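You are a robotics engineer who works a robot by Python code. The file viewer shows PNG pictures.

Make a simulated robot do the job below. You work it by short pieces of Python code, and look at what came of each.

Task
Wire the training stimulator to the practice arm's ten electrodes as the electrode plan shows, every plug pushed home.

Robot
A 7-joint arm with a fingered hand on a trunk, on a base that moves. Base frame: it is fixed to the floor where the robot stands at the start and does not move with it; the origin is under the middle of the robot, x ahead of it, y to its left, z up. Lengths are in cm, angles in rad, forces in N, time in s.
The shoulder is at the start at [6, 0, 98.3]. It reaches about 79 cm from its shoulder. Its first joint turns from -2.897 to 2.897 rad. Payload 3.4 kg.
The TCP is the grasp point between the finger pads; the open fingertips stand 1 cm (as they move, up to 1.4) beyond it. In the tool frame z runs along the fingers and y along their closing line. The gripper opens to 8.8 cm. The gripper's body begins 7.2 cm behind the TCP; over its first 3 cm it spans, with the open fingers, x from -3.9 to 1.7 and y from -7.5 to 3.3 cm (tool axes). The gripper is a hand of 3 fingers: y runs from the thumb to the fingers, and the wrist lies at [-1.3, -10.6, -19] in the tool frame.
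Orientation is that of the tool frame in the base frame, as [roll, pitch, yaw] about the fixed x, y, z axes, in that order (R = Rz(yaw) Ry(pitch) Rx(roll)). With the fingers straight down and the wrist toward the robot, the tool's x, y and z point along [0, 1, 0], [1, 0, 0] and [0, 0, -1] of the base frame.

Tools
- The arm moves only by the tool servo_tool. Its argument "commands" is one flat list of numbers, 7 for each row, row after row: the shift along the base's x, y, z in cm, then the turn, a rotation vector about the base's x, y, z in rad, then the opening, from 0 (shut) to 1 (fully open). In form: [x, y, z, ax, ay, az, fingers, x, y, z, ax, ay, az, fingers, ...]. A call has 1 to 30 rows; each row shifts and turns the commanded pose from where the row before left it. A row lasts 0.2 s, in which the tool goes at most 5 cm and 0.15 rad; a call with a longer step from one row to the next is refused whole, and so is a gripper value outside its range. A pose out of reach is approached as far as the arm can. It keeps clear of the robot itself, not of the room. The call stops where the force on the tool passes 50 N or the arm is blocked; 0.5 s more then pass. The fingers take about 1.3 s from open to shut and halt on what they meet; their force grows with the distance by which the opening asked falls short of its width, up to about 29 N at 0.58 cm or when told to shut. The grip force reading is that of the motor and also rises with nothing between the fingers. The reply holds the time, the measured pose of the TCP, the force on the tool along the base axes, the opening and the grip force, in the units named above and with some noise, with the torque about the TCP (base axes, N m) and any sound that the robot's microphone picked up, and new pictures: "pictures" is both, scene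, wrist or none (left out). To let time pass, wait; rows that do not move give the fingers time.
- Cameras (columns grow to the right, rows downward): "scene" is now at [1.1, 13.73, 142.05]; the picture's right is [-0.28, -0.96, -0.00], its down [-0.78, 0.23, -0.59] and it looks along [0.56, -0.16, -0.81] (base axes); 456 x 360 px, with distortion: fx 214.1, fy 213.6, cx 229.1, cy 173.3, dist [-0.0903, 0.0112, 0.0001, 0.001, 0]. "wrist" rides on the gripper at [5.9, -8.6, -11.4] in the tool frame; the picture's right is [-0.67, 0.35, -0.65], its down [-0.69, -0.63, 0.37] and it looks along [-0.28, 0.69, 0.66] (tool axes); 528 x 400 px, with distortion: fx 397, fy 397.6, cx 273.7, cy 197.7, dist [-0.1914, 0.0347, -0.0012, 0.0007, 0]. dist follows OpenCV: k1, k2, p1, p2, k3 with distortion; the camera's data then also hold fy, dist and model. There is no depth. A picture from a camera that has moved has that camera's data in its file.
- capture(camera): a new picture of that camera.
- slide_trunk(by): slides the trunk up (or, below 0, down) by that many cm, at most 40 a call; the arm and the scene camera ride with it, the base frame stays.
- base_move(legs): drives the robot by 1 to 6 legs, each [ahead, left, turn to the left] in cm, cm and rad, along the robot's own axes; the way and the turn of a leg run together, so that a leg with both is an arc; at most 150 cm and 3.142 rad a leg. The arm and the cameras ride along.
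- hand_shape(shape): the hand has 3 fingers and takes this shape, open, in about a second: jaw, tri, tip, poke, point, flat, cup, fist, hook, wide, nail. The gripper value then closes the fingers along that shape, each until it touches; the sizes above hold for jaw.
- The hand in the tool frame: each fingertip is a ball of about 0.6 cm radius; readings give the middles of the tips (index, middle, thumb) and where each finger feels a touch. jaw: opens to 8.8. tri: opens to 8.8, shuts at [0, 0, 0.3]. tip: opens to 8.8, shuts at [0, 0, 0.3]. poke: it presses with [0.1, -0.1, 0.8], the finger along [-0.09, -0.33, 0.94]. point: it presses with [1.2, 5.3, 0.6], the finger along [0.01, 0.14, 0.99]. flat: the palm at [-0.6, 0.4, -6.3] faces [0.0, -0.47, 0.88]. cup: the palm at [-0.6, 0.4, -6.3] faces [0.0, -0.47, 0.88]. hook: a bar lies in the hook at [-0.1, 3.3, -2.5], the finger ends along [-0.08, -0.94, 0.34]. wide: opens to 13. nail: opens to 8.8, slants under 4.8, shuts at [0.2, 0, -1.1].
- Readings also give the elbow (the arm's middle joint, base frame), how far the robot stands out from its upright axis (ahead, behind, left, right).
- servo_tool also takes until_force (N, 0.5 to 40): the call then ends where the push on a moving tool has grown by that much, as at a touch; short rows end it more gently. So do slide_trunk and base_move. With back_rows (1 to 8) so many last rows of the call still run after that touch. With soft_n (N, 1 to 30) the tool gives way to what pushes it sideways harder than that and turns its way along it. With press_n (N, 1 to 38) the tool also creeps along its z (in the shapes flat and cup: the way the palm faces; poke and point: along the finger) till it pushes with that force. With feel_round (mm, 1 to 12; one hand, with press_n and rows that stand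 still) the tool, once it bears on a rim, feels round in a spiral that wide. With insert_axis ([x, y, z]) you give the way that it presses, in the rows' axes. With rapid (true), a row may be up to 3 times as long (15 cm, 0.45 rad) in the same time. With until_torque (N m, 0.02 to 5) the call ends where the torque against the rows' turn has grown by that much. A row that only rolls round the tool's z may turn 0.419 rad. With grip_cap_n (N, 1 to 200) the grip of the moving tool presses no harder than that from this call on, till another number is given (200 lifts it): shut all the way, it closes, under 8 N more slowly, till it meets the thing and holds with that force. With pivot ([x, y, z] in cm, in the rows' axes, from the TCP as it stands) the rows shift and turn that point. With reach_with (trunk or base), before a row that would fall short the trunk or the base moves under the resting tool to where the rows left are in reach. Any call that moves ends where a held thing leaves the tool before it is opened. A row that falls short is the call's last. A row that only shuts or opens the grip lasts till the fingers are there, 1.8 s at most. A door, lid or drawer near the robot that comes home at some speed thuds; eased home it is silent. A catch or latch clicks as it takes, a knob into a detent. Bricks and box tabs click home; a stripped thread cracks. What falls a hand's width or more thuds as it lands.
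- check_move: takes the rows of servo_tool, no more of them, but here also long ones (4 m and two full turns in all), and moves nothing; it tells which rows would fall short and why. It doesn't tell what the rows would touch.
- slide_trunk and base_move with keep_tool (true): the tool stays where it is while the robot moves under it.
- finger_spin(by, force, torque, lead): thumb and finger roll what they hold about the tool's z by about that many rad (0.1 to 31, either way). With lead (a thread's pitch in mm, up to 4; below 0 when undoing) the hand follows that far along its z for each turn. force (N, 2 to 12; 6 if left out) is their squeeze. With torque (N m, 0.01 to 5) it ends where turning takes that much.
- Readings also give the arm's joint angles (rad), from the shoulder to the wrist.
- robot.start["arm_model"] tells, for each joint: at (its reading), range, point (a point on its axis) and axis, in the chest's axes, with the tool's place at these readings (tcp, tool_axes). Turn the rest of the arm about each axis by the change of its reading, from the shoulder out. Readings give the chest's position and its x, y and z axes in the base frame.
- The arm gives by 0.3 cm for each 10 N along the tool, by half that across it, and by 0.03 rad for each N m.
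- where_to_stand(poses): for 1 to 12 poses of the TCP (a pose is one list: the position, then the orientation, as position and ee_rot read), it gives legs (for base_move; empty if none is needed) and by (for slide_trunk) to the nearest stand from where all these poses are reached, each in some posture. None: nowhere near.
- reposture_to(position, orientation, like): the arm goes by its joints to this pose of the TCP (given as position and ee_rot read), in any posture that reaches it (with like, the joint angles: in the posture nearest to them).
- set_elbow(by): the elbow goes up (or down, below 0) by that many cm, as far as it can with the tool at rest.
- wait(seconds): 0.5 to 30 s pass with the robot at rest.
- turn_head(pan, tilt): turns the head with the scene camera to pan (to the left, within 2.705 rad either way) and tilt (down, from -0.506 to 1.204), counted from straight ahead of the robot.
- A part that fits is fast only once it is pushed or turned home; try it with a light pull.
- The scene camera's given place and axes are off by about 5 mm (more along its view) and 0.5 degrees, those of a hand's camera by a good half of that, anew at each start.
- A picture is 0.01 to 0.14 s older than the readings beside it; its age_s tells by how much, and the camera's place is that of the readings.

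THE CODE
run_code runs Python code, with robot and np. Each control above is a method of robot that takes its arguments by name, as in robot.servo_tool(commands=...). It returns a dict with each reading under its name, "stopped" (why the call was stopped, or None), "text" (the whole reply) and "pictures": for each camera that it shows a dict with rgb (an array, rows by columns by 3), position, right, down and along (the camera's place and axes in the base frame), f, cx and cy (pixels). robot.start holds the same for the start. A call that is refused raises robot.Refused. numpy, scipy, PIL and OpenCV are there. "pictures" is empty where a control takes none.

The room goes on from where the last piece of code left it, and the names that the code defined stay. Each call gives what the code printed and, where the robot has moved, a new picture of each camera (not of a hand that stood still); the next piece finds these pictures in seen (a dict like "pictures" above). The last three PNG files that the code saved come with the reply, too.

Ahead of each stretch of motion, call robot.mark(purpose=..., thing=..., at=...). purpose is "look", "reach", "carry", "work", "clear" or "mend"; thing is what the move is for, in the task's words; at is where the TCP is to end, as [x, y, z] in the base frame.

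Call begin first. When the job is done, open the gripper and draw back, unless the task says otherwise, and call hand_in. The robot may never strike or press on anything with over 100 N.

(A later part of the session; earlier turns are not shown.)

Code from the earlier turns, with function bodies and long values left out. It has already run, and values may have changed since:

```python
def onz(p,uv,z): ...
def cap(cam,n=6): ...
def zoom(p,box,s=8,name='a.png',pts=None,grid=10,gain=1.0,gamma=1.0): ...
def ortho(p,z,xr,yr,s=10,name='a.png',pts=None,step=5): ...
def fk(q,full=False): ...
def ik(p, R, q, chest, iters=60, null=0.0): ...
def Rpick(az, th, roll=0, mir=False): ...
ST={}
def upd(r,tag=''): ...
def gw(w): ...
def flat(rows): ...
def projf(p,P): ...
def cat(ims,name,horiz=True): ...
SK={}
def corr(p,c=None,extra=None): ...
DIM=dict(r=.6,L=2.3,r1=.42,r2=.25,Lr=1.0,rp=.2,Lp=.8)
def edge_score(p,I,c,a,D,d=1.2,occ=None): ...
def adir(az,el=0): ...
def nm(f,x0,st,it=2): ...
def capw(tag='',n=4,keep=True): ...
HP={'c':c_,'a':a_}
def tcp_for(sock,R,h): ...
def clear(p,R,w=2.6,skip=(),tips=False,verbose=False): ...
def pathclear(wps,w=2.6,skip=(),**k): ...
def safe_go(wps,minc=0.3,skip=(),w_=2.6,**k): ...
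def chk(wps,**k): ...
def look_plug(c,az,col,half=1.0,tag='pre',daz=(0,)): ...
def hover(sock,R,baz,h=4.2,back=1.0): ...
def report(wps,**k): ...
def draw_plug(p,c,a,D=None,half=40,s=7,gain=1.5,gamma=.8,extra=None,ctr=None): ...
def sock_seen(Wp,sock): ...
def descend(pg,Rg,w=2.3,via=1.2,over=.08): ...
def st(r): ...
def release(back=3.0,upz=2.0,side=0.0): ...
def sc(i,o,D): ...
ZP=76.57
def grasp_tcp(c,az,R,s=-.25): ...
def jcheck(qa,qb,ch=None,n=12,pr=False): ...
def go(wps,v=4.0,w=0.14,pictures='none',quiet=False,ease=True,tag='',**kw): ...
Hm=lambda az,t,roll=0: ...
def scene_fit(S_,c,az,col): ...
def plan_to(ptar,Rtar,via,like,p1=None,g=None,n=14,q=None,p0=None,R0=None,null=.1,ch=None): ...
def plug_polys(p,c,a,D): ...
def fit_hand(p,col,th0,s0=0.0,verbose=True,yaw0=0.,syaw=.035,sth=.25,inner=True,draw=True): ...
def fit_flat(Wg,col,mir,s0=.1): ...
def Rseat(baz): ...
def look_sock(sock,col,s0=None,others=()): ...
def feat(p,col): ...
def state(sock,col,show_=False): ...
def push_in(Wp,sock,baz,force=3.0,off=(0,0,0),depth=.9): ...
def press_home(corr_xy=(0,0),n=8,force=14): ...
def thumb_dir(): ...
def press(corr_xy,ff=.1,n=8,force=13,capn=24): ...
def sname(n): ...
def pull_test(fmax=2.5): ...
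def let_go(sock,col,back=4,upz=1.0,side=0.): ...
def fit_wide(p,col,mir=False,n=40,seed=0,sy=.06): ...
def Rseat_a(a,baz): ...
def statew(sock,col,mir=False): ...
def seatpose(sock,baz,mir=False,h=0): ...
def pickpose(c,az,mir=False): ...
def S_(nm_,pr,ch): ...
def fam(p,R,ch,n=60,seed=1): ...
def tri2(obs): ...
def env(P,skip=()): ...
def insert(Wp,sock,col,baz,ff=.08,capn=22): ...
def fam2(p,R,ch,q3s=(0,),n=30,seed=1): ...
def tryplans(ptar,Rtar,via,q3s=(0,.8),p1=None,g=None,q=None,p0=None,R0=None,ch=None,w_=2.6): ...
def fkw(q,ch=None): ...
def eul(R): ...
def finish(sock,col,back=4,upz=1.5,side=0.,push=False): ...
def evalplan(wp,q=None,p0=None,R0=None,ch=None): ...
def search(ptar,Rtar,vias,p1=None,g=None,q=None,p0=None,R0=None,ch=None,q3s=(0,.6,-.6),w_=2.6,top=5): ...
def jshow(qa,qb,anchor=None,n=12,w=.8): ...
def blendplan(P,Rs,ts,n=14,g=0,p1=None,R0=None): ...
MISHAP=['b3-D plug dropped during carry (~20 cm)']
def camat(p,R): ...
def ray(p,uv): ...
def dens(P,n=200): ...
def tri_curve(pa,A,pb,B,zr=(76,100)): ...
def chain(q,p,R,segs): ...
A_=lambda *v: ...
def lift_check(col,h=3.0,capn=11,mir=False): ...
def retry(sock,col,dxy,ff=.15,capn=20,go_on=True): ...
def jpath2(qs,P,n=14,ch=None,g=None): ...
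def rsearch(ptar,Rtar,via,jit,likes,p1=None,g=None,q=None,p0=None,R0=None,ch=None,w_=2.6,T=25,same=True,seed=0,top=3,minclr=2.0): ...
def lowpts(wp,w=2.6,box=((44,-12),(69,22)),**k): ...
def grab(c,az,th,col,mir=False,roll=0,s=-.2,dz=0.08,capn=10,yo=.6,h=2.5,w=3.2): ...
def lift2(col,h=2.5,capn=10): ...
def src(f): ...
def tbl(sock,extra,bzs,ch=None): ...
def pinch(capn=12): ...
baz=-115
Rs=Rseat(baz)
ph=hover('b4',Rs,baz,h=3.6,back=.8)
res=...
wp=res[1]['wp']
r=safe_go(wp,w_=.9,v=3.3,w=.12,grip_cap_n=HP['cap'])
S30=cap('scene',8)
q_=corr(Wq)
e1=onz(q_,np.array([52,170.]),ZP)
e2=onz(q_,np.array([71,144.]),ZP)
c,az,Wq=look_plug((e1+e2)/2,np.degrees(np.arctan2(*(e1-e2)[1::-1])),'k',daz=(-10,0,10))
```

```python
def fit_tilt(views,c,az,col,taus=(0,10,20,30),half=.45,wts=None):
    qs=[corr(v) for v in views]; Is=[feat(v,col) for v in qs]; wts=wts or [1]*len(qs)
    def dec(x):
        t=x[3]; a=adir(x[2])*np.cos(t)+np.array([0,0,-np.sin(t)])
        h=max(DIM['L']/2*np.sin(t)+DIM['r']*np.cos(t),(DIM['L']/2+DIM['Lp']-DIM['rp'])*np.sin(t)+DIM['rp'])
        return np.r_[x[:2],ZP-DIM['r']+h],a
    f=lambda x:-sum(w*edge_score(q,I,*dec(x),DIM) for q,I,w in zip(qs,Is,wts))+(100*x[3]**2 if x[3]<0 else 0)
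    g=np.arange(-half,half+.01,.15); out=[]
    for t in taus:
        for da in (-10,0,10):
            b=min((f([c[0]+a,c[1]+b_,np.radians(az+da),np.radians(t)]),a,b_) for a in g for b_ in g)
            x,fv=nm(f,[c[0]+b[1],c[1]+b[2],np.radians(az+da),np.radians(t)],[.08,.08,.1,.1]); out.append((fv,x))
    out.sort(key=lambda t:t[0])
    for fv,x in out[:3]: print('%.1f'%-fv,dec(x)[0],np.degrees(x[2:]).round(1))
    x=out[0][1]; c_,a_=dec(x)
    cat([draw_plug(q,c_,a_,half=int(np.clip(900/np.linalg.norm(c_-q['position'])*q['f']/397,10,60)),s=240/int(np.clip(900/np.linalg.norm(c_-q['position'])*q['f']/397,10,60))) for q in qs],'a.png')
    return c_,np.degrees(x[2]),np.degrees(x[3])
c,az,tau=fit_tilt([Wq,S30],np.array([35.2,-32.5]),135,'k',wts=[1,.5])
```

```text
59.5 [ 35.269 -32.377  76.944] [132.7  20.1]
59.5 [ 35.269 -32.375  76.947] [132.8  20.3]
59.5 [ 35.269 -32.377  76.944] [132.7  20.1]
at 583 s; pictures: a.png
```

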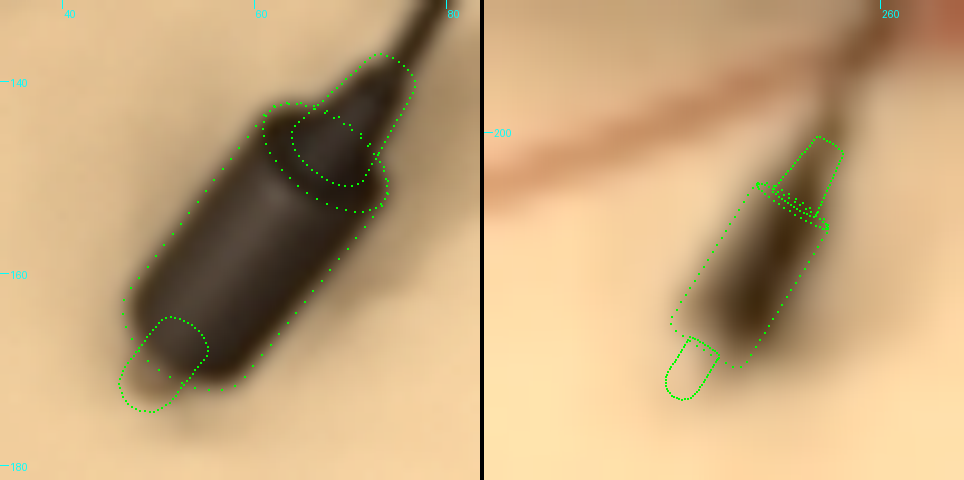

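```python
def tilt_grasp(c,az,tau,th,mir=False,s=-.2,yo=.4,n=0.02):
    R=Rpick(az,th-tau,0,mir); t=np.radians(tau); a=adir(np.radians(az))*np.cos(t)+np.array([0,0,-np.sin(t)]); nn=adir(np.radians(az))*np.sin(t)+np.array([0,0,np.cos(t)])
    return c+a*s+nn*n-R@np.array([.06,-.1,.26])+R[:,1]*yo,R
pg,Rg=tilt_grasp(c,az,tau,32); print(pg,clear(pg,Rg,2.7,verbose=True),fam(pg,Rg,ST['ch']))
wp=[(pg+[0,0,12],Rg,gw(2.8)),(pg+[0,0,3.5]+Rg[:,1]*.6,Rg,gw(2.8))]
Q=report(wp); print(pathclear(wp,2.8)); print(Q[::2].round(2))
```

```text
[ 35.021 -32.845  77.298] [(2.2, 'table', 'idx'), (3.1, 'phand', 'thb'), (3.5, 'pads', 'thb')] [[-0.1, 0.5, -0.01, 2.03, -0.25, 1.25, 2.57], [-0.05, 0.51, 0.05, 2.03, 2.86, -1.25, -0.55], [-0.92, 0.77, -0.94, 2.03, -2.86, -1.25, -1.06]]
end [ 0.67  0.55  0.84  2.06 -0.56  1.46  2.84] err 0.000 margin [1.72 1.51 1.51 0.51 2.3  0.31 0.16] dq 0.10 elbow [ 23. -38. 120.] minel 120
[(4.7, 14, 'pads', 'thb'), (5.6, 13, 'pads', 'thb'), (7.0, 12, 'pads', 'thb')]
[[ 1.15  0.2   1.06  1.74 -0.36  1.69  1.04]
 [ 1.12  0.17  1.06  1.77 -0.35  1.7   1.19]
 [ 1.09  0.14  1.05  1.8  -0.34  1.7   1.35]
 [ 1.05  0.13  1.05  1.83 -0.34  1.7   1.52]
 [ 1.02  0.14  1.05  1.86 -0.34  1.7   1.69]
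 [ 0.97  0.15  1.05  1.89 -0.35  1.7   1.88]
 [ 0.93  0.18  1.04  1.91 -0.36  1.69  2.06]
 [ 0.88  0.22  1.02  1.94 -0.38  1.69  2.25]
 [ 0.83  0.26  0.99  1.96 -0.39  1.68  2.44]
 [ 0.77  0.31  0.96  1.98 -0.41  1.66  2.63]
 [ 0.73  0.4   0.92  2.01 -0.45  1.59  2.74]
 [ 0.69  0.5   0.87  2.05 -0.52  1.5   2.81]]
at 583 s; pictures: none, as the robot has not moved
```

```python
robot.mark(purpose='mend',thing='fallen plug of the black channel 4 lead',at=list(pg))
r=safe_go(wp,w_=2.8,v=4)
W2=capw('pre',6); c,az,tau=fit_tilt([W2,Wq],c,az,'k',taus=(10,20,30),half=.3,wts=[1,.7])
```

```text
14 every row is in reach
clearance [(4.7, 14, 'pads', 'thb'), (5.6, 13, 'pads', 'thb'), (7.0, 12, 'pads', 'thb')]
t 586.1 rows 13 stop None p [34.45, -33.22, 80.71] err [-0.13  0.03 -0.09] [-0.001  0.005 -0.004] F [0.4, -0.2, -0.1] w 2.79 gf 0.2 q [ 0.65  0.56  0.83  2.05 -0.55  1.46  2.84] 
119.3 [ 35.272 -32.366  77.02 ] [132.8  25.1]
119.3 [ 35.272 -32.365  77.019] [132.7  25. ]
119.3 [ 35.272 -32.367  77.02 ] [132.8  25.1]
at 586 s; pictures: scene, wrist, a.png
```

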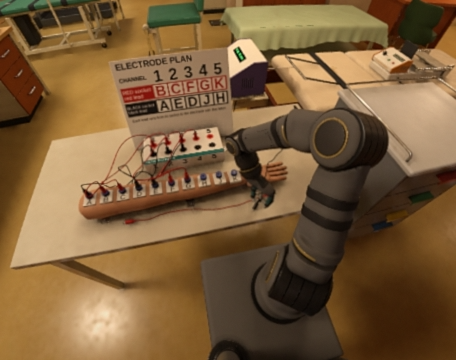

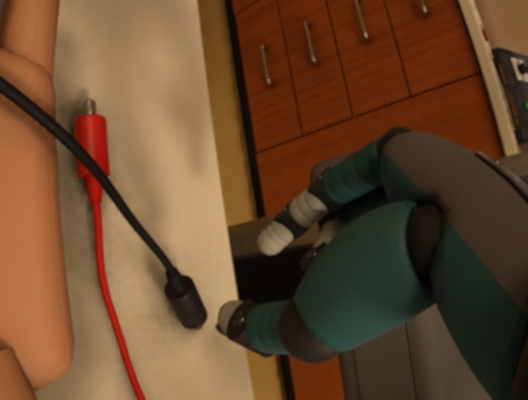

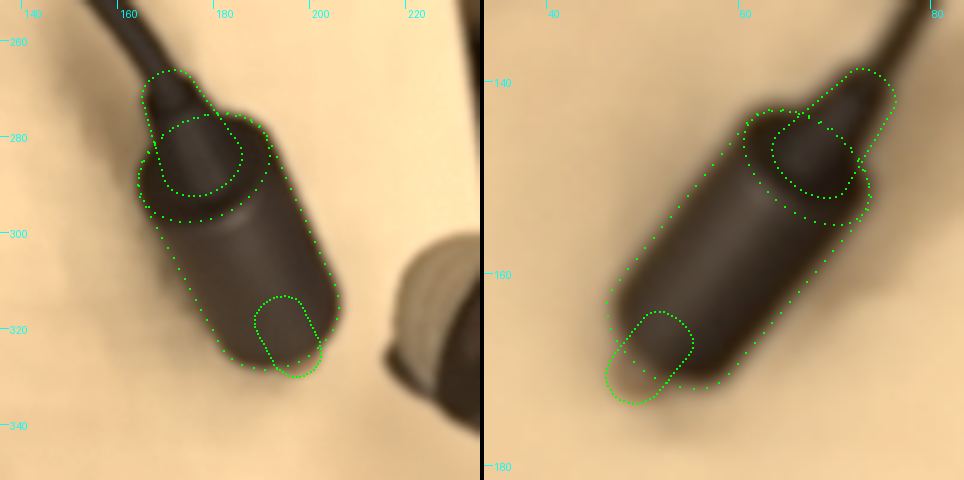

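```python
pg,Rg=tilt_grasp(c,az,tau,31,s=-.15,yo=.35,n=0.0)
r=descend(pg,Rg,w=2.8,over=0.0); r=pinch(10)
Wg=capw('grip',keep=False); c_,a_,im=fit_hand(Wg,'k',np.radians(31),s0=.1,syaw=.1); im.save('b.png')
mid=(Wg['tips'][0]+Wg['tips'][2])/2; HP.update(c=c_,a=a_,s_=float((c_-mid)@a_)); print(ST['q'])
```

```text
down err [ 0.048 -0.143  0.062] F [0.2, 0.1, 0.1] None False
pinch w 1.02 gf 9.6 F [1.2, 0.0, -0.5] [[0.07, 0.93, 0.36], [-0.68, -0.32, -4.6], [-0.02, -1.09, 0.18]] [[0.02, 0.64, 0.3], None, [0.1, -0.63, 0.11]]
in hand: s 0.14 n -0.02 y -0.03 th 33.7 yaw 5.0 score 65.0 c [-0.107 -0.095  0.33 ] tip [-1.794  0.083  1.454]
[ 0.452  0.562  0.653  2.087 -0.586  1.316  2.943]
at 591 s; pictures: scene, wrist, b.png
```

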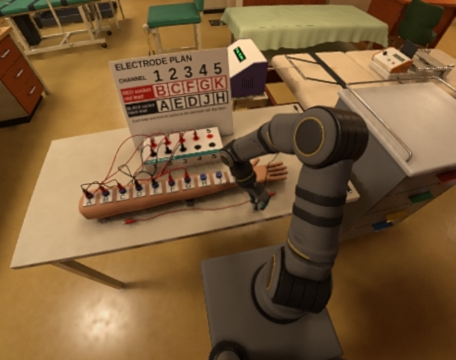

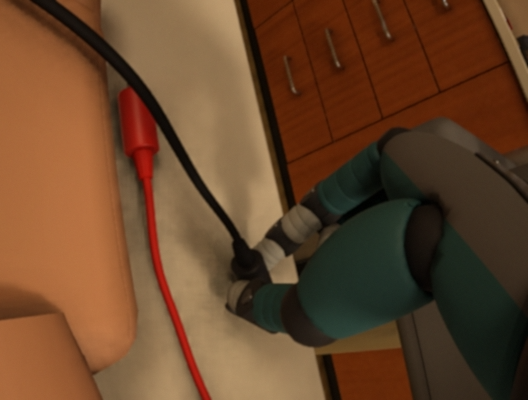

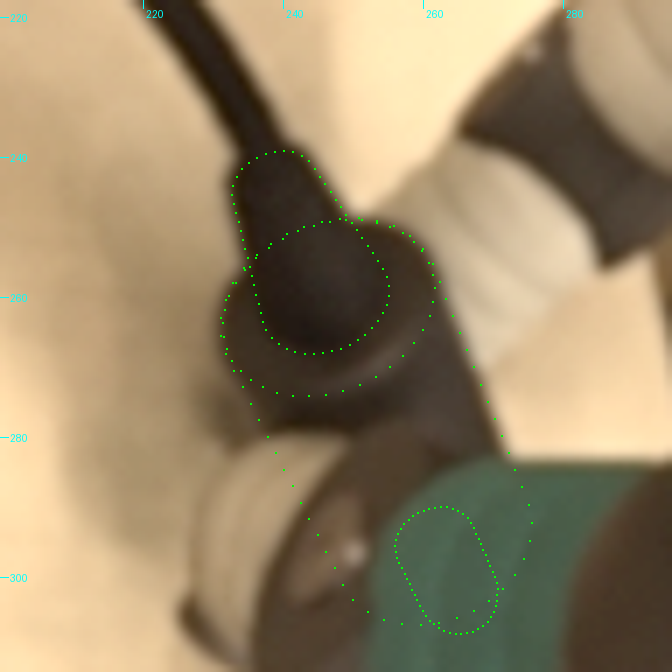

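```python
robot.mark(purpose='carry',thing='black channel 4 lead plug to black socket 4',at=list(seatpose('b4',baz,False,3.6)[0]))
lift2('k',h=3,capn=9); print(HP,ST['q'])
Rs=Rseat(baz); ph=hover('b4',Rs,baz,h=3.6,back=.8); print(ph,clear(tcp_for('b4',Rs,-.85),Rs,.8,skip=('b4',),verbose=True))
res=rsearch(ph,Rs,[(38,-32,93),(48,-25,98),(57,-19,94)],np.array([2,2,1.5]),[[-.07,.5,0,2.05,-.5,-.6,1.46]],p1=ST['p']+[0,0,3],g=0,w_=.9,T=25)
```

```text
lifted gf 0.0 w 0.15 [[0.0, 0.49, 0.42], [-0.82, -0.27, -3.99], [0.04, -0.69, 0.22]] None stopped in row 3: the held thing left the tool; the commanded pose is now the measured one
Traceback (most recent call last):
  File "code263", line 2, in <module>
    lift2('k',h=3,capn=9); print(HP,ST['q'])
    ~~~~~^^^^^^^^^^^^^^^^
  File "code225", line 21, in lift2
    if r['stopped']: raise RuntimeError('lost')
                     ^^^^^^^^^^^^^^^^^^^^^^^^^^
RuntimeError: lost
at 592 s; pictures: scene, wrist
```

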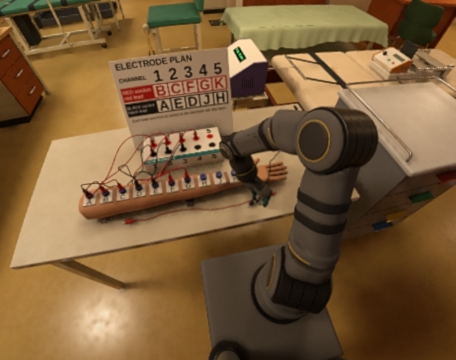

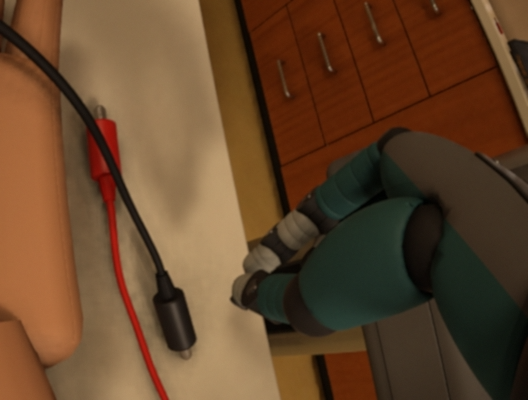

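```python
MISHAP.append('black ch4 plug slipped again at lift (1-2 cm)') if isinstance(MISHAP,list) else None
W3=capw('pre',6); q_=corr(W3); S31=cap('scene',8)
e1=onz(q_,np.array([183,345.]),ZP); e2=onz(q_,np.array([169,298.]),ZP); print(e1,e2)
c,az,tau=fit_tilt([W3],(e1+e2)/2,np.degrees(np.arctan2(*(e1-e2)[1::-1])),'k',taus=(0,10,20),half=.3)
for uv in [(110,205),(117,270),(135,325),(160,390)]: print('red',onz(q_,np.array(uv,float),76.15))
print(ST['p'],ST['q'],ST['r']['fingertips'])
```

```text
[ 36.401 -30.442  76.57 ] [ 36.667 -32.516  76.57 ]
103.2 [ 36.782 -31.6    76.886] [108.7  16.6]
103.2 [ 36.782 -31.6    76.885] [108.7  16.5]
103.2 [ 36.791 -31.604  76.898] [109.2  17.3]
red [ 38.591 -36.753  76.15 ]
red [ 38.656 -33.987  76.15 ]
red [ 38.241 -31.67   76.15 ]
red [ 37.665 -28.839  76.15 ]
[ 34.936 -32.748  80.429] [ 0.475  0.468  0.679  2.093 -0.527  1.372  2.885] [[0.0, 0.49, 0.42], [-0.82, -0.27, -3.99], [0.04, -0.69, 0.22]]
at 592 s; pictures: a.png
```

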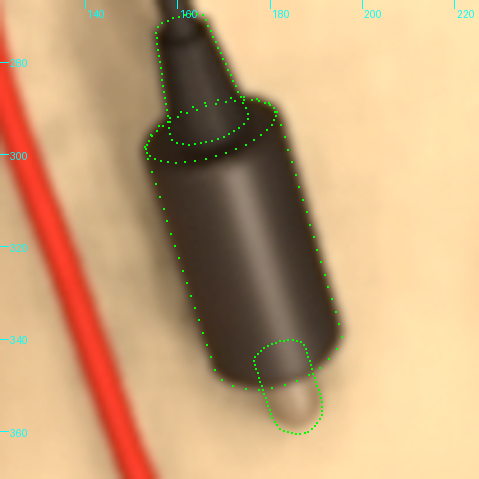

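```python
for mir in (False,True):
    for th_ in ((25,31,38) if not mir else (32,38,45)):
        for daz in (0,12):
            pg,Rg=tilt_grasp(c,az+daz,tau,th_,mir); wr=pg+Rg@[-1.3,-10.6,-19]
            print(mir,th_,daz,clear(pg,Rg,2.4,verbose=True),'wd %.1f'%np.linalg.norm(wr-ST['ch'][:3]-[6,0,0]),fam(pg,Rg,ST['ch'],n=40))
for bz in (-110,-130,-150):
    p,R=seatpose('b4',bz,True); print(bz,fam(p,R,ST['ch']))
print([j['range'] for j in robot.start['arm_model']['joints']] if 'joints' in robot.start['arm_model'] else robot.start['arm_model'].keys())
```

```text
False 25 0 [(1.5, 'phand', 'thb'), (2.1, 'table', 'idx'), (2.2, 'pads', 'thb')] wd 38.3 [[0.11, 0.56, 0.16, 1.93, -0.15, 1.31, 2.89], [0.35, 0.6, 0.43, 1.94, 2.86, -1.34, -0.13], [-0.62, 0.69, -0.69, 1.94, -2.86, -1.34, -0.64], [0.75, 0.82, 0.92, 1.93, -0.58, 1.46, -3.0]]
False 25 12 [(1.6, 'phand', 'thb'), (1.9, 'pads', 'thb'), (2.1, 'table', 'idx')] wd 37.9 [[-0.09, 0.55, -0.0, 1.96, -0.17, 1.28, 2.73], [0.13, 0.56, 0.24, 1.96, 2.86, -1.3, -0.31], [-0.79, 0.74, -0.82, 1.96, -2.86, -1.31, -0.82], [0.83, 0.96, 1.09, 1.96, -0.79, 1.58, -3.0]]
False 31 0 [(1.3, 'phand', 'thb'), (2.1, 'table', 'idx'), (2.4, 'pads', 'thb')] wd 39.0 [[0.15, 0.59, 0.15, 1.9, -0.09, 1.34, 2.78], [0.47, 0.65, 0.52, 1.9, 2.86, -1.38, -0.2], [-0.5, 0.68, -0.6, 1.9, -2.86, -1.38, -0.71], [0.89, 0.97, 1.06, 1.9, -0.65, 1.54, -3.0]]
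False 31 12 [(1.3, 'phand', 'thb'), (2.0, 'pads', 'thb'), (2.1, 'table', 'idx')] wd 38.8 [[-0.08, 0.58, -0.05, 1.91, -0.1, 1.33, 2.6], [0.25, 0.6, 0.33, 1.91, 2.86, -1.36, -0.38], [-0.68, 0.74, -0.75, 1.91, -2.86, -1.36, -0.89]]
False 38 0 [(1.1, 'phand', 'thb'), (2.0, 'table', 'idx'), (2.7, 'pads', 'thb')] wd 39.9 [[-0.02, 0.62, -0.11, 1.86, 0.08, 1.39, 2.54], [-0.36, 0.69, -0.51, 1.86, -2.86, -1.43, -0.79], [0.58, 0.72, 0.6, 1.86, 2.86, -1.43, -0.27]]
False 38 12 [(1.0, 'phand', 'thb'), (2.0, 'table', 'idx'), (2.1, 'pads', 'thb')] wd 40.0 [[-0.07, 0.63, -0.09, 1.85, -0.03, 1.39, 2.45], [0.37, 0.67, 0.42, 1.85, 2.86, -1.43, -0.46], [-0.55, 0.75, -0.67, 1.85, -2.86, -1.43, -0.97]]
True 32 0 [(1.2, 'phand', 'idx'), (2.1, 'table', 'idx'), (2.2, 'pads', 'idx')] wd 23.5 [[0.46, 0.23, 0.0, 2.56, 1.56, 0.62, -2.15], [0.5, 0.23, 0.04, 2.56, -1.59, -0.61, 0.99]]
True 32 12 [(1.2, 'phand', 'palm'), (1.8, 'pads', 'idx'), (2.1, 'table', 'idx')] wd 26.0 [[0.47, 0.29, 0.0, 2.46, -1.83, -0.7, 1.04], [0.46, 0.29, -0.01, 2.46, 1.32, 0.7, -2.1]]
True 38 0 [(1.1, 'phand', 'palm'), (2.1, 'table', 'idx'), (2.3, 'pads', 'idx')] wd 25.0 [[0.53, 0.3, 0.02, 2.5, 1.45, 0.7, -2.05], [0.47, 0.3, -0.04, 2.5, -1.68, -0.72, 1.09]]
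True 38 12 [(0.6, 'phand', 'palm'), (1.8, 'pads', 'idx'), (2.1, 'table', 'idx')] wd 27.7 [[0.51, 0.36, 0.01, 2.4, 1.23, 0.79, -2.0], [0.52, 0.36, 0.02, 2.4, -1.92, -0.78, 1.14]]
True 45 0 [(0.5, 'phand', 'palm'), (2.0, 'table', 'idx'), (2.2, 'parm', 'idx')] wd 26.7 [[0.6, 0.38, 0.03, 2.43, 1.35, 0.8, -1.95], [0.53, 0.38, -0.04, 2.43, -1.77, -0.82, 1.19]]
True 45 12 [(-0.2, 'phand', 'palm'), (1.9, 'pads', 'idx'), (2.0, 'table', 'idx')] wd 29.7 [[0.55, 0.44, 0.02, 2.32, -1.99, -0.88, 1.24], [0.56, 0.44, 0.02, 2.32, 1.15, 0.88, -1.9]]
-110 [[0.04, 1.34, -0.05, 0.46, -2.13, -1.86, -0.04], [0.26, 1.46, 0.99, 0.46, 0.04, 1.75, -2.99]]
-130 [[0.08, 0.94, 0.02, 1.21, 1.08, 1.41, 2.99], [0.1, 0.94, 0.04, 1.21, -2.08, -1.4, -0.15], [0.55, 1.13, 0.85, 1.21, 0.36, 1.16, -3.0]]
-150 [[0.06, 0.72, 0.02, 1.6, -1.81, -1.07, -0.22], [0.06, 0.72, 0.02, 1.6, 1.34, 1.07, 2.92], [0.72, 0.98, 0.93, 1.6, 0.55, 0.68, -3.0]]
dict_keys(['at', 'range', 'point', 'axis', 'slides', 'tcp', 'tool_axes'])
at 592 s; pictures: none, as the robot has not moved
```

```python
pg,Rg=tilt_grasp(c,az+3,tau,32,s=-.25,yo=.4,n=0.03)
wp=[(pg+[0,0,2.6]+Rg[:,1]*.5,Rg,gw(2.4))]
print(chk(wp+[(pg,Rg,gw(2.4))])['text']); Q=report(wp+[(pg,Rg,gw(2.4))]); print(pathclear(wp,2.4))
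qb=ik(wp[0][0],Rg,np.array([.1,.5,.1,1.9,-.09,1.34,2.7]),ST['ch'],60,0.)[0]; print(qb.round(2),fk(qb,True)[2][3]+ST['ch'][:3],ST['r']['elbow']); jshow(ST['q'],qb,w=2.4)
```

```text
5 every row is in reach
every row is in reach
fingertips at the last pose, as now bent (base frame): [[36.0, -32.3, 76.9], [36.8, -32.2, 81.3], [37.1, -31.8, 77.0]]
end [ 0.53  0.68  0.6   1.9  -0.34  1.4   2.94] err 0.000 margin [2.31 1.37 1.89 0.49 2.37 0.56 0.06] dq 0.06 elbow [ 26. -38. 117.] minel 117
[(2.9, 5, 'phand', 'thb'), (3.1, 4, 'phand', 'thb'), (3.4, 3, 'pads', 'thb')]
[ 0.11  0.51  0.1   1.92 -0.08  1.41  2.7 ] [ 24.297 -31.925 119.731] [22.16, -35.41, 120.6]
   [[35, -33, 80], [35, -33, 80], [35, -33, 80], [35, -33, 80], [35, -33, 80], [35, -33, 80], [35, -33, 80], [35, -32, 80], [35, -32, 80], [35, -32, 80], [35, -32, 80], [36, -32, 80], [36, -32, 80]]
   clr [4.3, 4.3, 4.2, 4.2, 4.1, 4.0, 3.9, 3.8, 3.7, 3.5, 3.3, 3.1, 2.9]
at 592 s; pictures: scene, wrist
```

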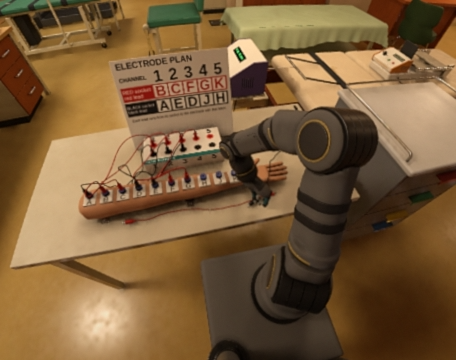

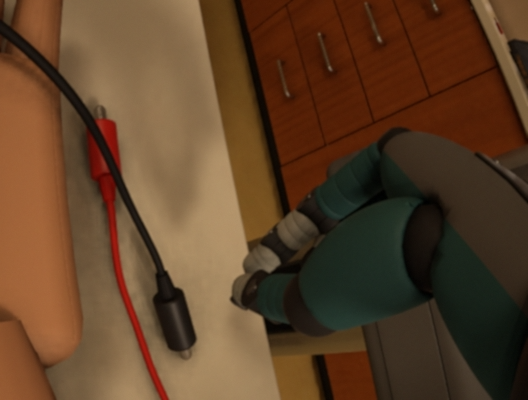

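```python
robot.mark(purpose='mend',thing='slipped plug of the black channel 4 lead',at=list(pg))
pp_=pg+[0,0,3.0]+Rg[:,1]*.5
r=upd(robot.reposture_to(position=[float(v) for v in pp_],orientation=[float(v) for v in eul(Rg)],like=[float(v) for v in qb])); print(r['position'],r['joint angles'],r['stopped'])
r=go([(pg+[0,0,2.0]+Rg[:,1]*.3,Rg,gw(2.4))],v=.6,ease=False)
W4=capw('pre',6); c,az,tau=fit_tilt([W4,W3],c,az,'k',taus=(10,20),half=.3,wts=[1,.7])
```

```text
[35.91, -32.2, 80.13] [0.077, 0.496, 0.066, 1.92, -0.07, 1.421, 2.684] None
t 594.9 rows 2 stop None p [36.2, -32.09, 79.4] err [0.07 0.03 0.15] [ 0.001  0.001 -0.004] F [1.1, 0.1, 0.5] w 2.34 gf 0.0 q [ 0.08  0.52  0.06  1.91 -0.07  1.4   2.69] 
120.4 [ 36.813 -31.566  76.902] [109.   17.5]
120.4 [ 36.814 -31.566  76.902] [109.   17.5]
120.3 [ 36.813 -31.566  76.901] [109.   17.5]
at 595 s; pictures: scene, wrist, a.png
```

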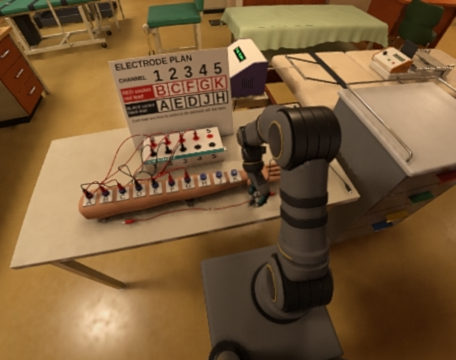

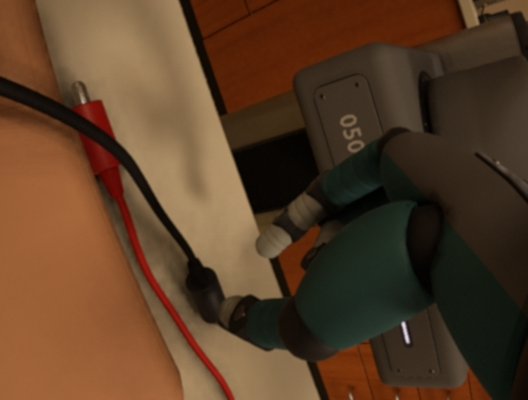

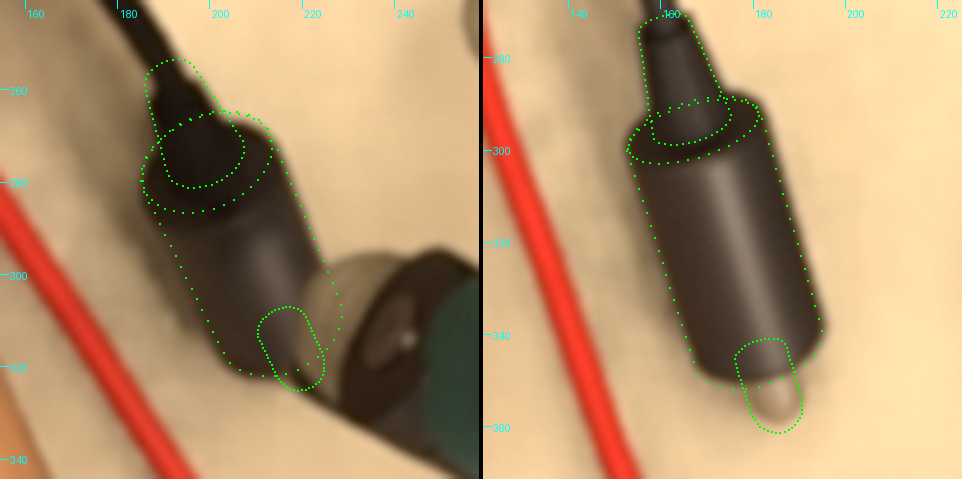

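```python
c2,az2,tau2=fit_tilt([W4],c,az,'k',taus=(10,20,30),half=.3)
zoom(corr(W4),[130,150,290,350],5,'b.png',gain=2,gamma=.7)
```

```text
66.3 [ 36.892 -31.525  76.946] [111.2  20.2]
66.3 [ 36.892 -31.525  76.946] [111.2  20.2]
66.3 [ 36.891 -31.525  76.946] [111.2  20.2]
at 595 s; pictures: a.png, b.png
```

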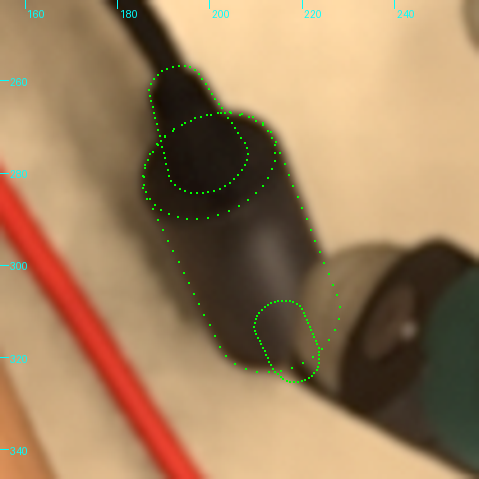

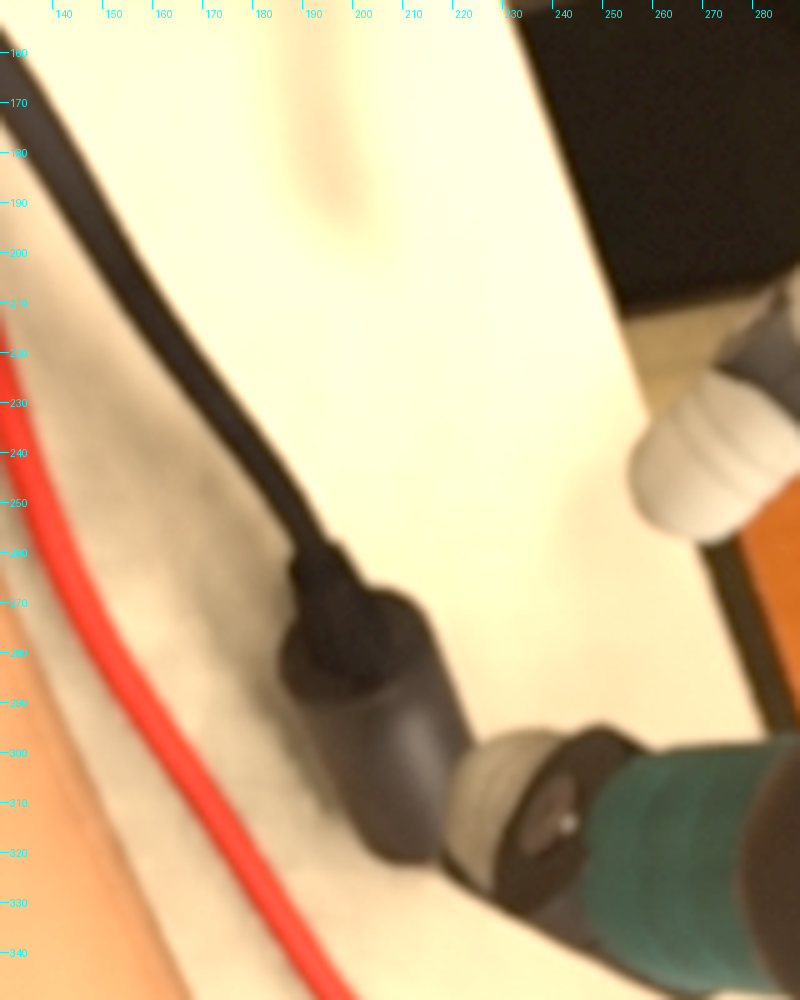

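```python
c=(c+2*c2)/3; az=110.5; tau=19
pg,Rg=tilt_grasp(c,az,tau,32,s=-.2,yo=.4,n=0.02)
r=descend(pg,Rg,w=2.4,over=0.0,via=1.0); r=pinch(5)
Wg=capw('grip',keep=False); c_,a_,im=fit_hand(Wg,'k',np.radians(32),s0=.1,syaw=.1); im.save('b.png')
mid=(Wg['tips'][0]+Wg['tips'][2])/2; HP.update(c=c_,a=a_,s_=float((c_-mid)@a_)); print(ST['q'])
```

```text
down err [-0.031 -0.125  0.068] F [0.8, 0.9, -0.1] None False
pinch w 0.75 gf 4.9 F [-0.4, -0.4, -0.1] [[0.1, 0.79, 0.39], [-0.72, -0.35, -4.44], [0.01, -1.23, 0.29]] [[0.04, 0.4, 0.33], None, [0.03, -0.75, 0.3]]
in hand: s -0.10 n -0.04 y -0.02 th 37.2 yaw 8.2 score 47.3 c [ 0.107 -0.252  0.246] tip [-1.498  0.038  1.463]
[ 0.049  0.572  0.056  1.911 -0.077  1.337  2.751]
at 598 s; pictures: scene, wrist, b.png
```

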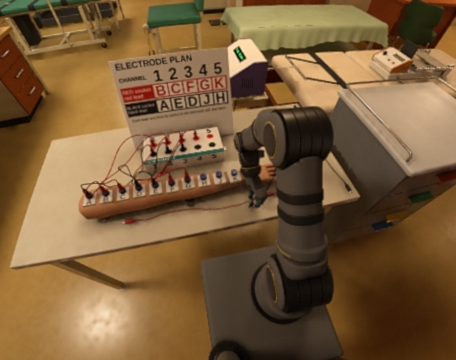

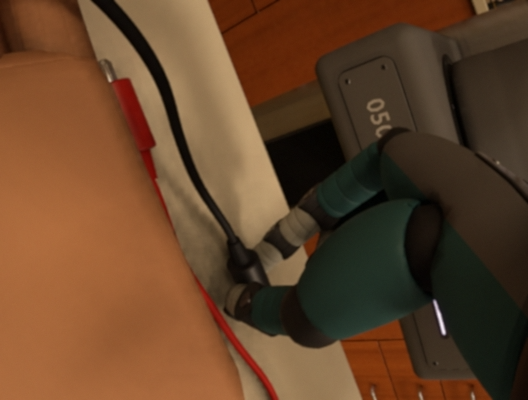

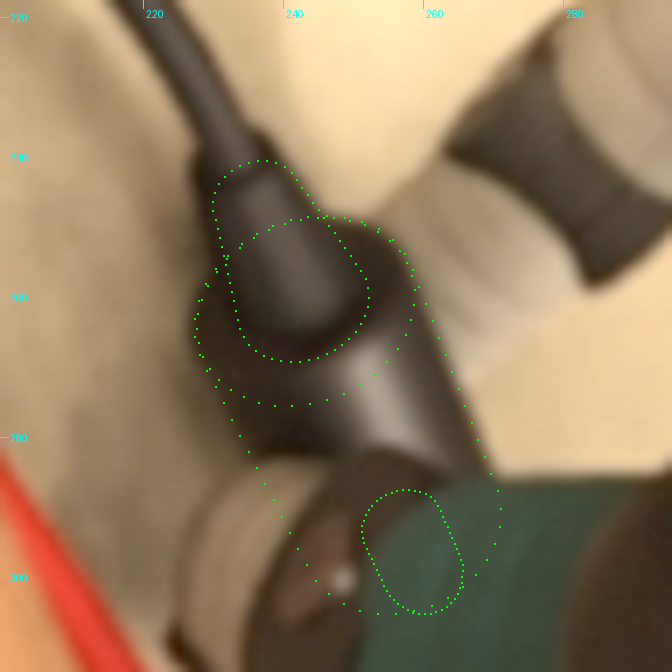

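```python
robot.mark(purpose='carry',thing='black channel 4 lead plug to black socket 4',at=list(seatpose('b4',baz,False,3.6)[0]))
r=upd(robot.servo_tool(commands=flat([[0,0,.5,0,0,0,0]]+[[0,0,.8,0,0,0,0]]*3),pictures='none')); print(r['stopped'],r['grasp_force'],r['grip_width'],r['fingertips'],r.get('touch'))
if not r['stopped']:
    Wg=capw('grip',keep=False); c_,a_,im=fit_hand(Wg,'k',np.radians(32),s0=0,syaw=.07); im.save('b.png'); HP.update(c=c_,a=a_)
```

```text
None 4.9 0.75 [[0.1, 0.79, 0.39], [-0.79, -0.24, -4.71], [0.01, -1.23, 0.29]] [[0.0, 0.43, 0.36], None, [0.04, -0.74, 0.3]]
in hand: s -0.04 n -0.06 y -0.03 th 34.5 yaw 6.3 score 67.5 c [ 0.059 -0.259  0.268] tip [-1.607 -0.034  1.415]
at 600 s; pictures: scene, wrist, b.png
```

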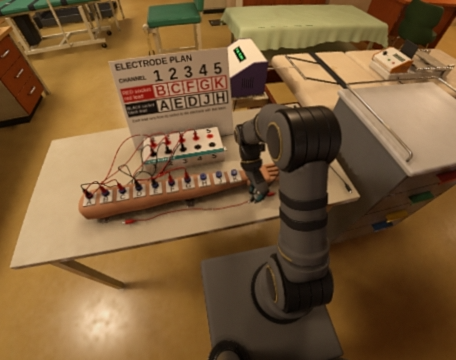

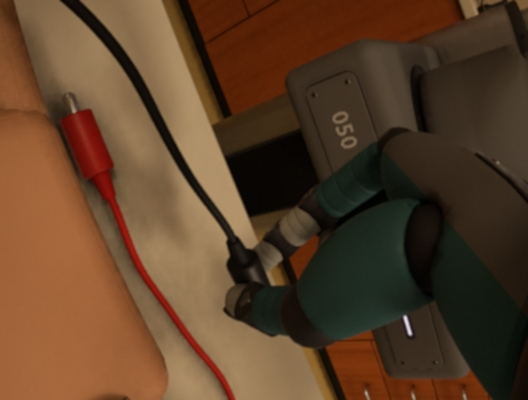

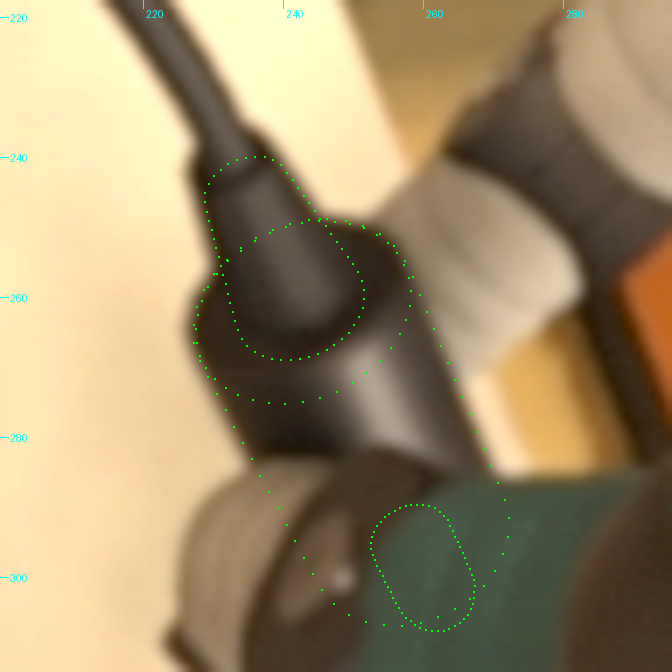

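```python
HP['cap']=5
Rs=Rseat(baz); ph=hover('b4',Rs,baz,h=3.6,back=.8); print(ph,clear(tcp_for('b4',Rs,-.85),Rs,.8,skip=('b4',),verbose=True))
res=rsearch(ph,Rs,[(38,-32,92),(48,-27,97),(57,-20,93)],np.array([2,2,1.5]),[[-.07,.5,0,2.05,-.5,-.6,1.46]],p1=ST['p']+[0,0,4],g=0,w_=.9,T=25)
wp=res[0]['wp']; print(lowpts(wp,.9,box=((43,-20),(69,22))))
```

```text
[ 60.87  -17.777  88.218] [(1.0, 'box', 'mid'), (2.7, 'plugs', 'idx'), (4.2, 'pads', 'wrist')]
rows 22 err 0.000 m 0.26 dq 0.09 minq2 0.15 [-0.07  0.44 -0.01  2.   -0.86 -0.44  1.88] (3.1, 22, 'plugs', 'idx') [[37.0, -33.0, 92.0], [49.0, -28.0, 98.0], [56.0, -19.0, 92.0]]
rows 22 err 0.000 m 0.26 dq 0.09 minq2 0.14 [ 0.01  0.44  0.08  2.   -0.84 -0.42  1.83] (3.1, 22, 'plugs', 'idx') [[37.0, -33.0, 92.0], [49.0, -28.0, 98.0], [56.0, -19.0, 92.0]]
rows 22 err 0.000 m 0.26 dq 0.09 minq2 0.11 [-0.02  0.44  0.05  2.   -0.85 -0.42  1.85] (3.1, 22, 'plugs', 'idx') [[37.0, -33.0, 92.0], [49.0, -27.0, 98.0], [57.0, -19.0, 92.0]]
[(14, 106, 'cam', [52, -20]), (15, 92, 'thb', [55, -19]), (16, 91, 'thb', [55, -19]), (17, 90, 'idx', [57, -20]), (18, 89, 'idx', [58, -19]), (19, 88, 'idx', [59, -19]), (20, 88, 'idx', [60, -18]), (21, 87, 'idx', [61, -18]), (22, 87, 'idx', [62, -18])]
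at 600 s; pictures: none, as the robot has not moved
```

```python
r=safe_go(wp,w_=.9,v=3.3,w=.125)
print(r['fingertips'],r.get('touch'))
if not r['stopped']: Wp=look_sock('b4','k',others=('b5',))
```

```text
22 every row is in reach
clearance [(3.1, 22, 'plugs', 'idx'), (3.7, 21, 'plugs', 'idx'), (4.2, 1, 'pads', 'thb')]
t 604.9 rows 24 stop None p [60.71, -17.87, 88.18] err [-0.16 -0.09 -0.04] [-0.     0.003  0.001] F [-0.3, -0.4, 0.0] w 0.76 gf 5.1 q [-0.09  0.44 -0.02  2.   -0.87 -0.44  1.9 ] 
[[0.09, 0.78, 0.35], [-0.79, -0.24, -4.71], [-0.06, -1.24, 0.25]] [[0.08, 0.5, 0.26], None, [0.02, -0.79, 0.31]]
in hand: s -0.05 n 0.02 y 0.00 th 29.5 yaw 1.0 score 98.1 c [ 0.068 -0.23   0.29 ] tip [-1.703 -0.193  1.292]
axis [-0.124 -0.041 -0.991]
at 605 s; pictures: scene, wrist, a.png
```

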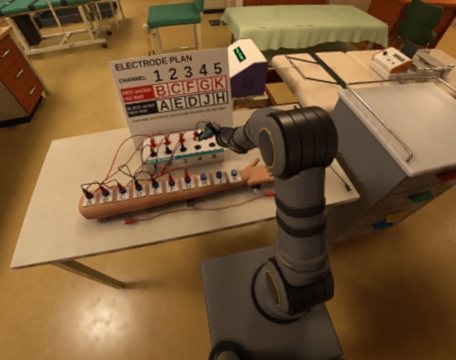

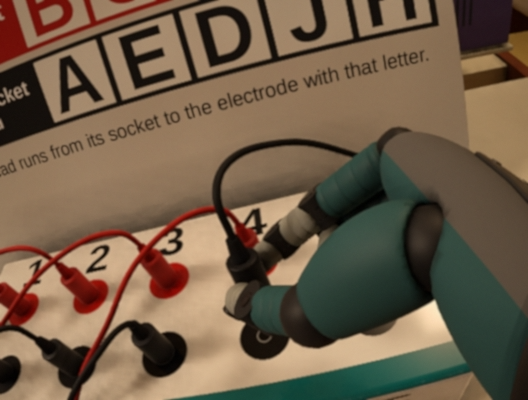

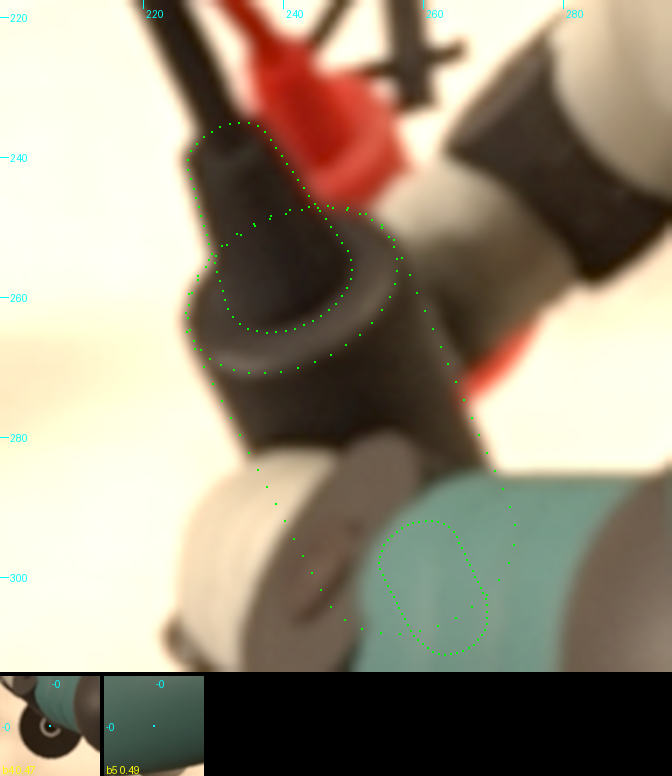

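```python
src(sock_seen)
q_=corr(Wp); an=np.linspace(0,2*np.pi,24,endpoint=False); ring=np.c_[np.cos(an),np.sin(an),0*an]
pts=np.r_[projf(q_,SK['b4']+ring*.4),projf(q_,SK['b4']+ring*1.4),projf(q_,SK['b3']+ring*1.4)]
zoom(q_,[130,305,300,385],7,'a.png',pts=pts,gain=1.6,gamma=.7); print(projf(q_,SK['b4']))
```

```text
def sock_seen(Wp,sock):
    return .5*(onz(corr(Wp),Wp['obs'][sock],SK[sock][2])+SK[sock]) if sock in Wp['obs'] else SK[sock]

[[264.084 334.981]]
at 605 s; pictures: a.png
```

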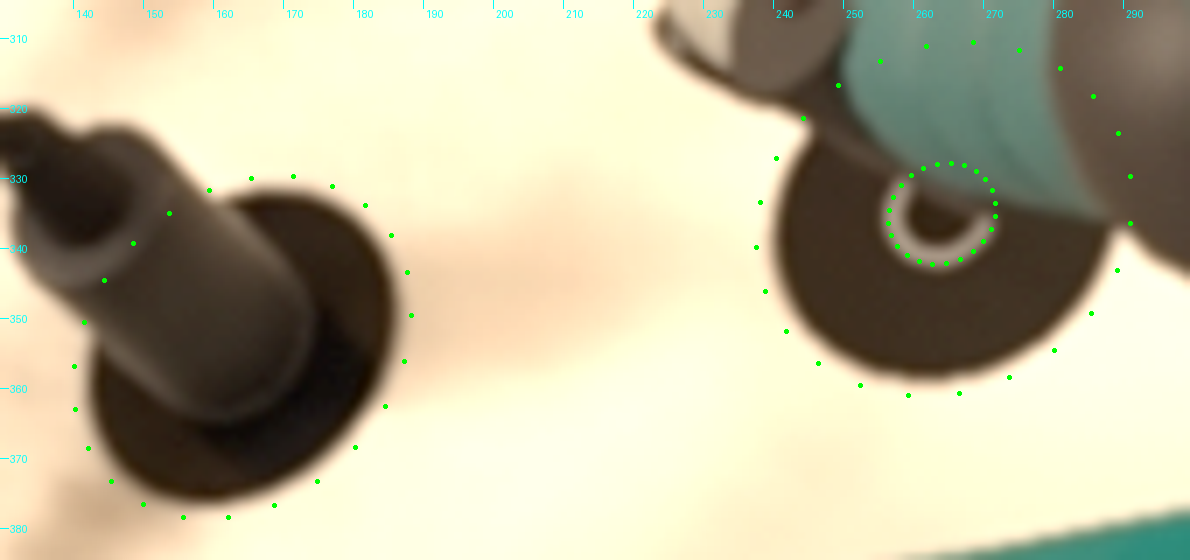

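```python
ok,s=insert(Wp,'b4','k',baz,ff=.1,capn=18); print(ok)
```

```text
touch: stopped in row 11: 
  pin [-0.11 -0.04 -0.01] rear [ 0.12 -0.09] s -0.07 th 28 yaw -3 dTCP [-0.02 -0.01 -0.15] F [0.4, -0.9, 0.6] gf 5.0 thumb x 0.17 
NOT IN MOUTH
False
at 608 s; pictures: scene, wrist, a.png
```

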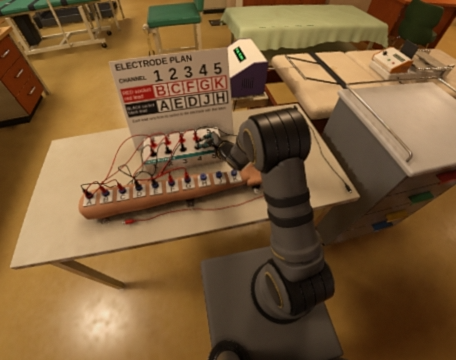

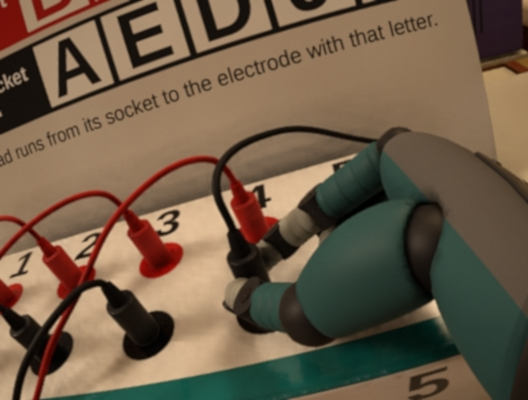

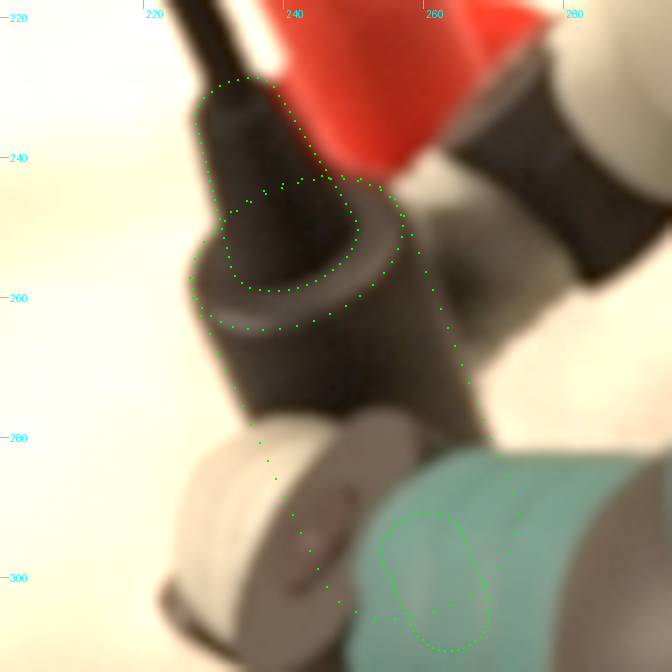

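```python
r=upd(robot.servo_tool(commands=flat([[.1,.03,0,0,0,0,0]]+[[0,0,-.12,0,0,0,0]]*4),pictures='none',until_force=4,grip_cap_n=7)); print(r['stopped'],r.get('heard'))
s=state('b4','k'); s['im'].save('a.png')
```

```text
stopped in row 5: the force on the tool changed by as much as was asked; the commanded pose now lies on the row's line, as far along as the tool got None
  pin [ 0.06  0.03 -0.06] rear [0.36 0.14] s -0.06 th 25 yaw -3 dTCP [ 0.16  0.13 -0.21] F [1.0, 0.1, 1.2] gf 7.7 thumb x 0.1
at 610 s; pictures: scene, wrist, a.png
```

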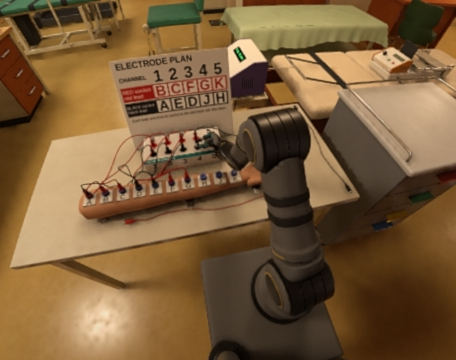

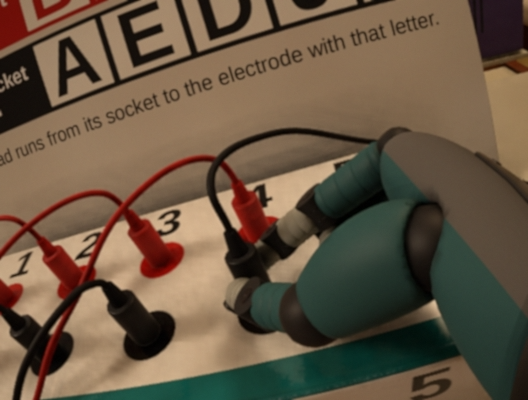

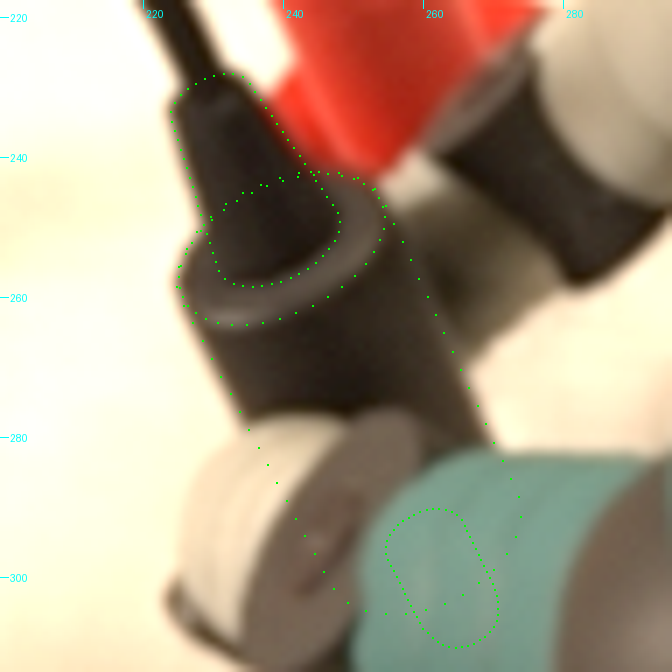

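```python
r=upd(robot.servo_tool(commands=flat([[-.07,-.03,-.1,0,0,0,0],[-.08,-.03,-.1,0,0,0,0],[0,0,-.1,0,0,0,0]]),pictures='none',grip_cap_n=10)); print(r['stopped'],r.get('heard'))
s=state('b4','k'); s['im'].save('a.png'); print(r['fingertips'],r['touch'])
```

```text
None None
  pin [-0.05 -0.05 -0.06] rear [ 0.27 -0.02] s -0.23 th 26 yaw -4 dTCP [ 0.13  0.05 -0.31] F [1.6, 0.1, 5.3] gf 9.8 thumb x 0.16 
[[0.03, 0.64, 0.46], [-0.71, -0.26, -4.9], [0.16, -1.05, 0.24]] [[0.08, 0.55, 0.38], None, [0.07, -0.72, 0.36]]
at 611 s; pictures: scene, wrist, a.png
```

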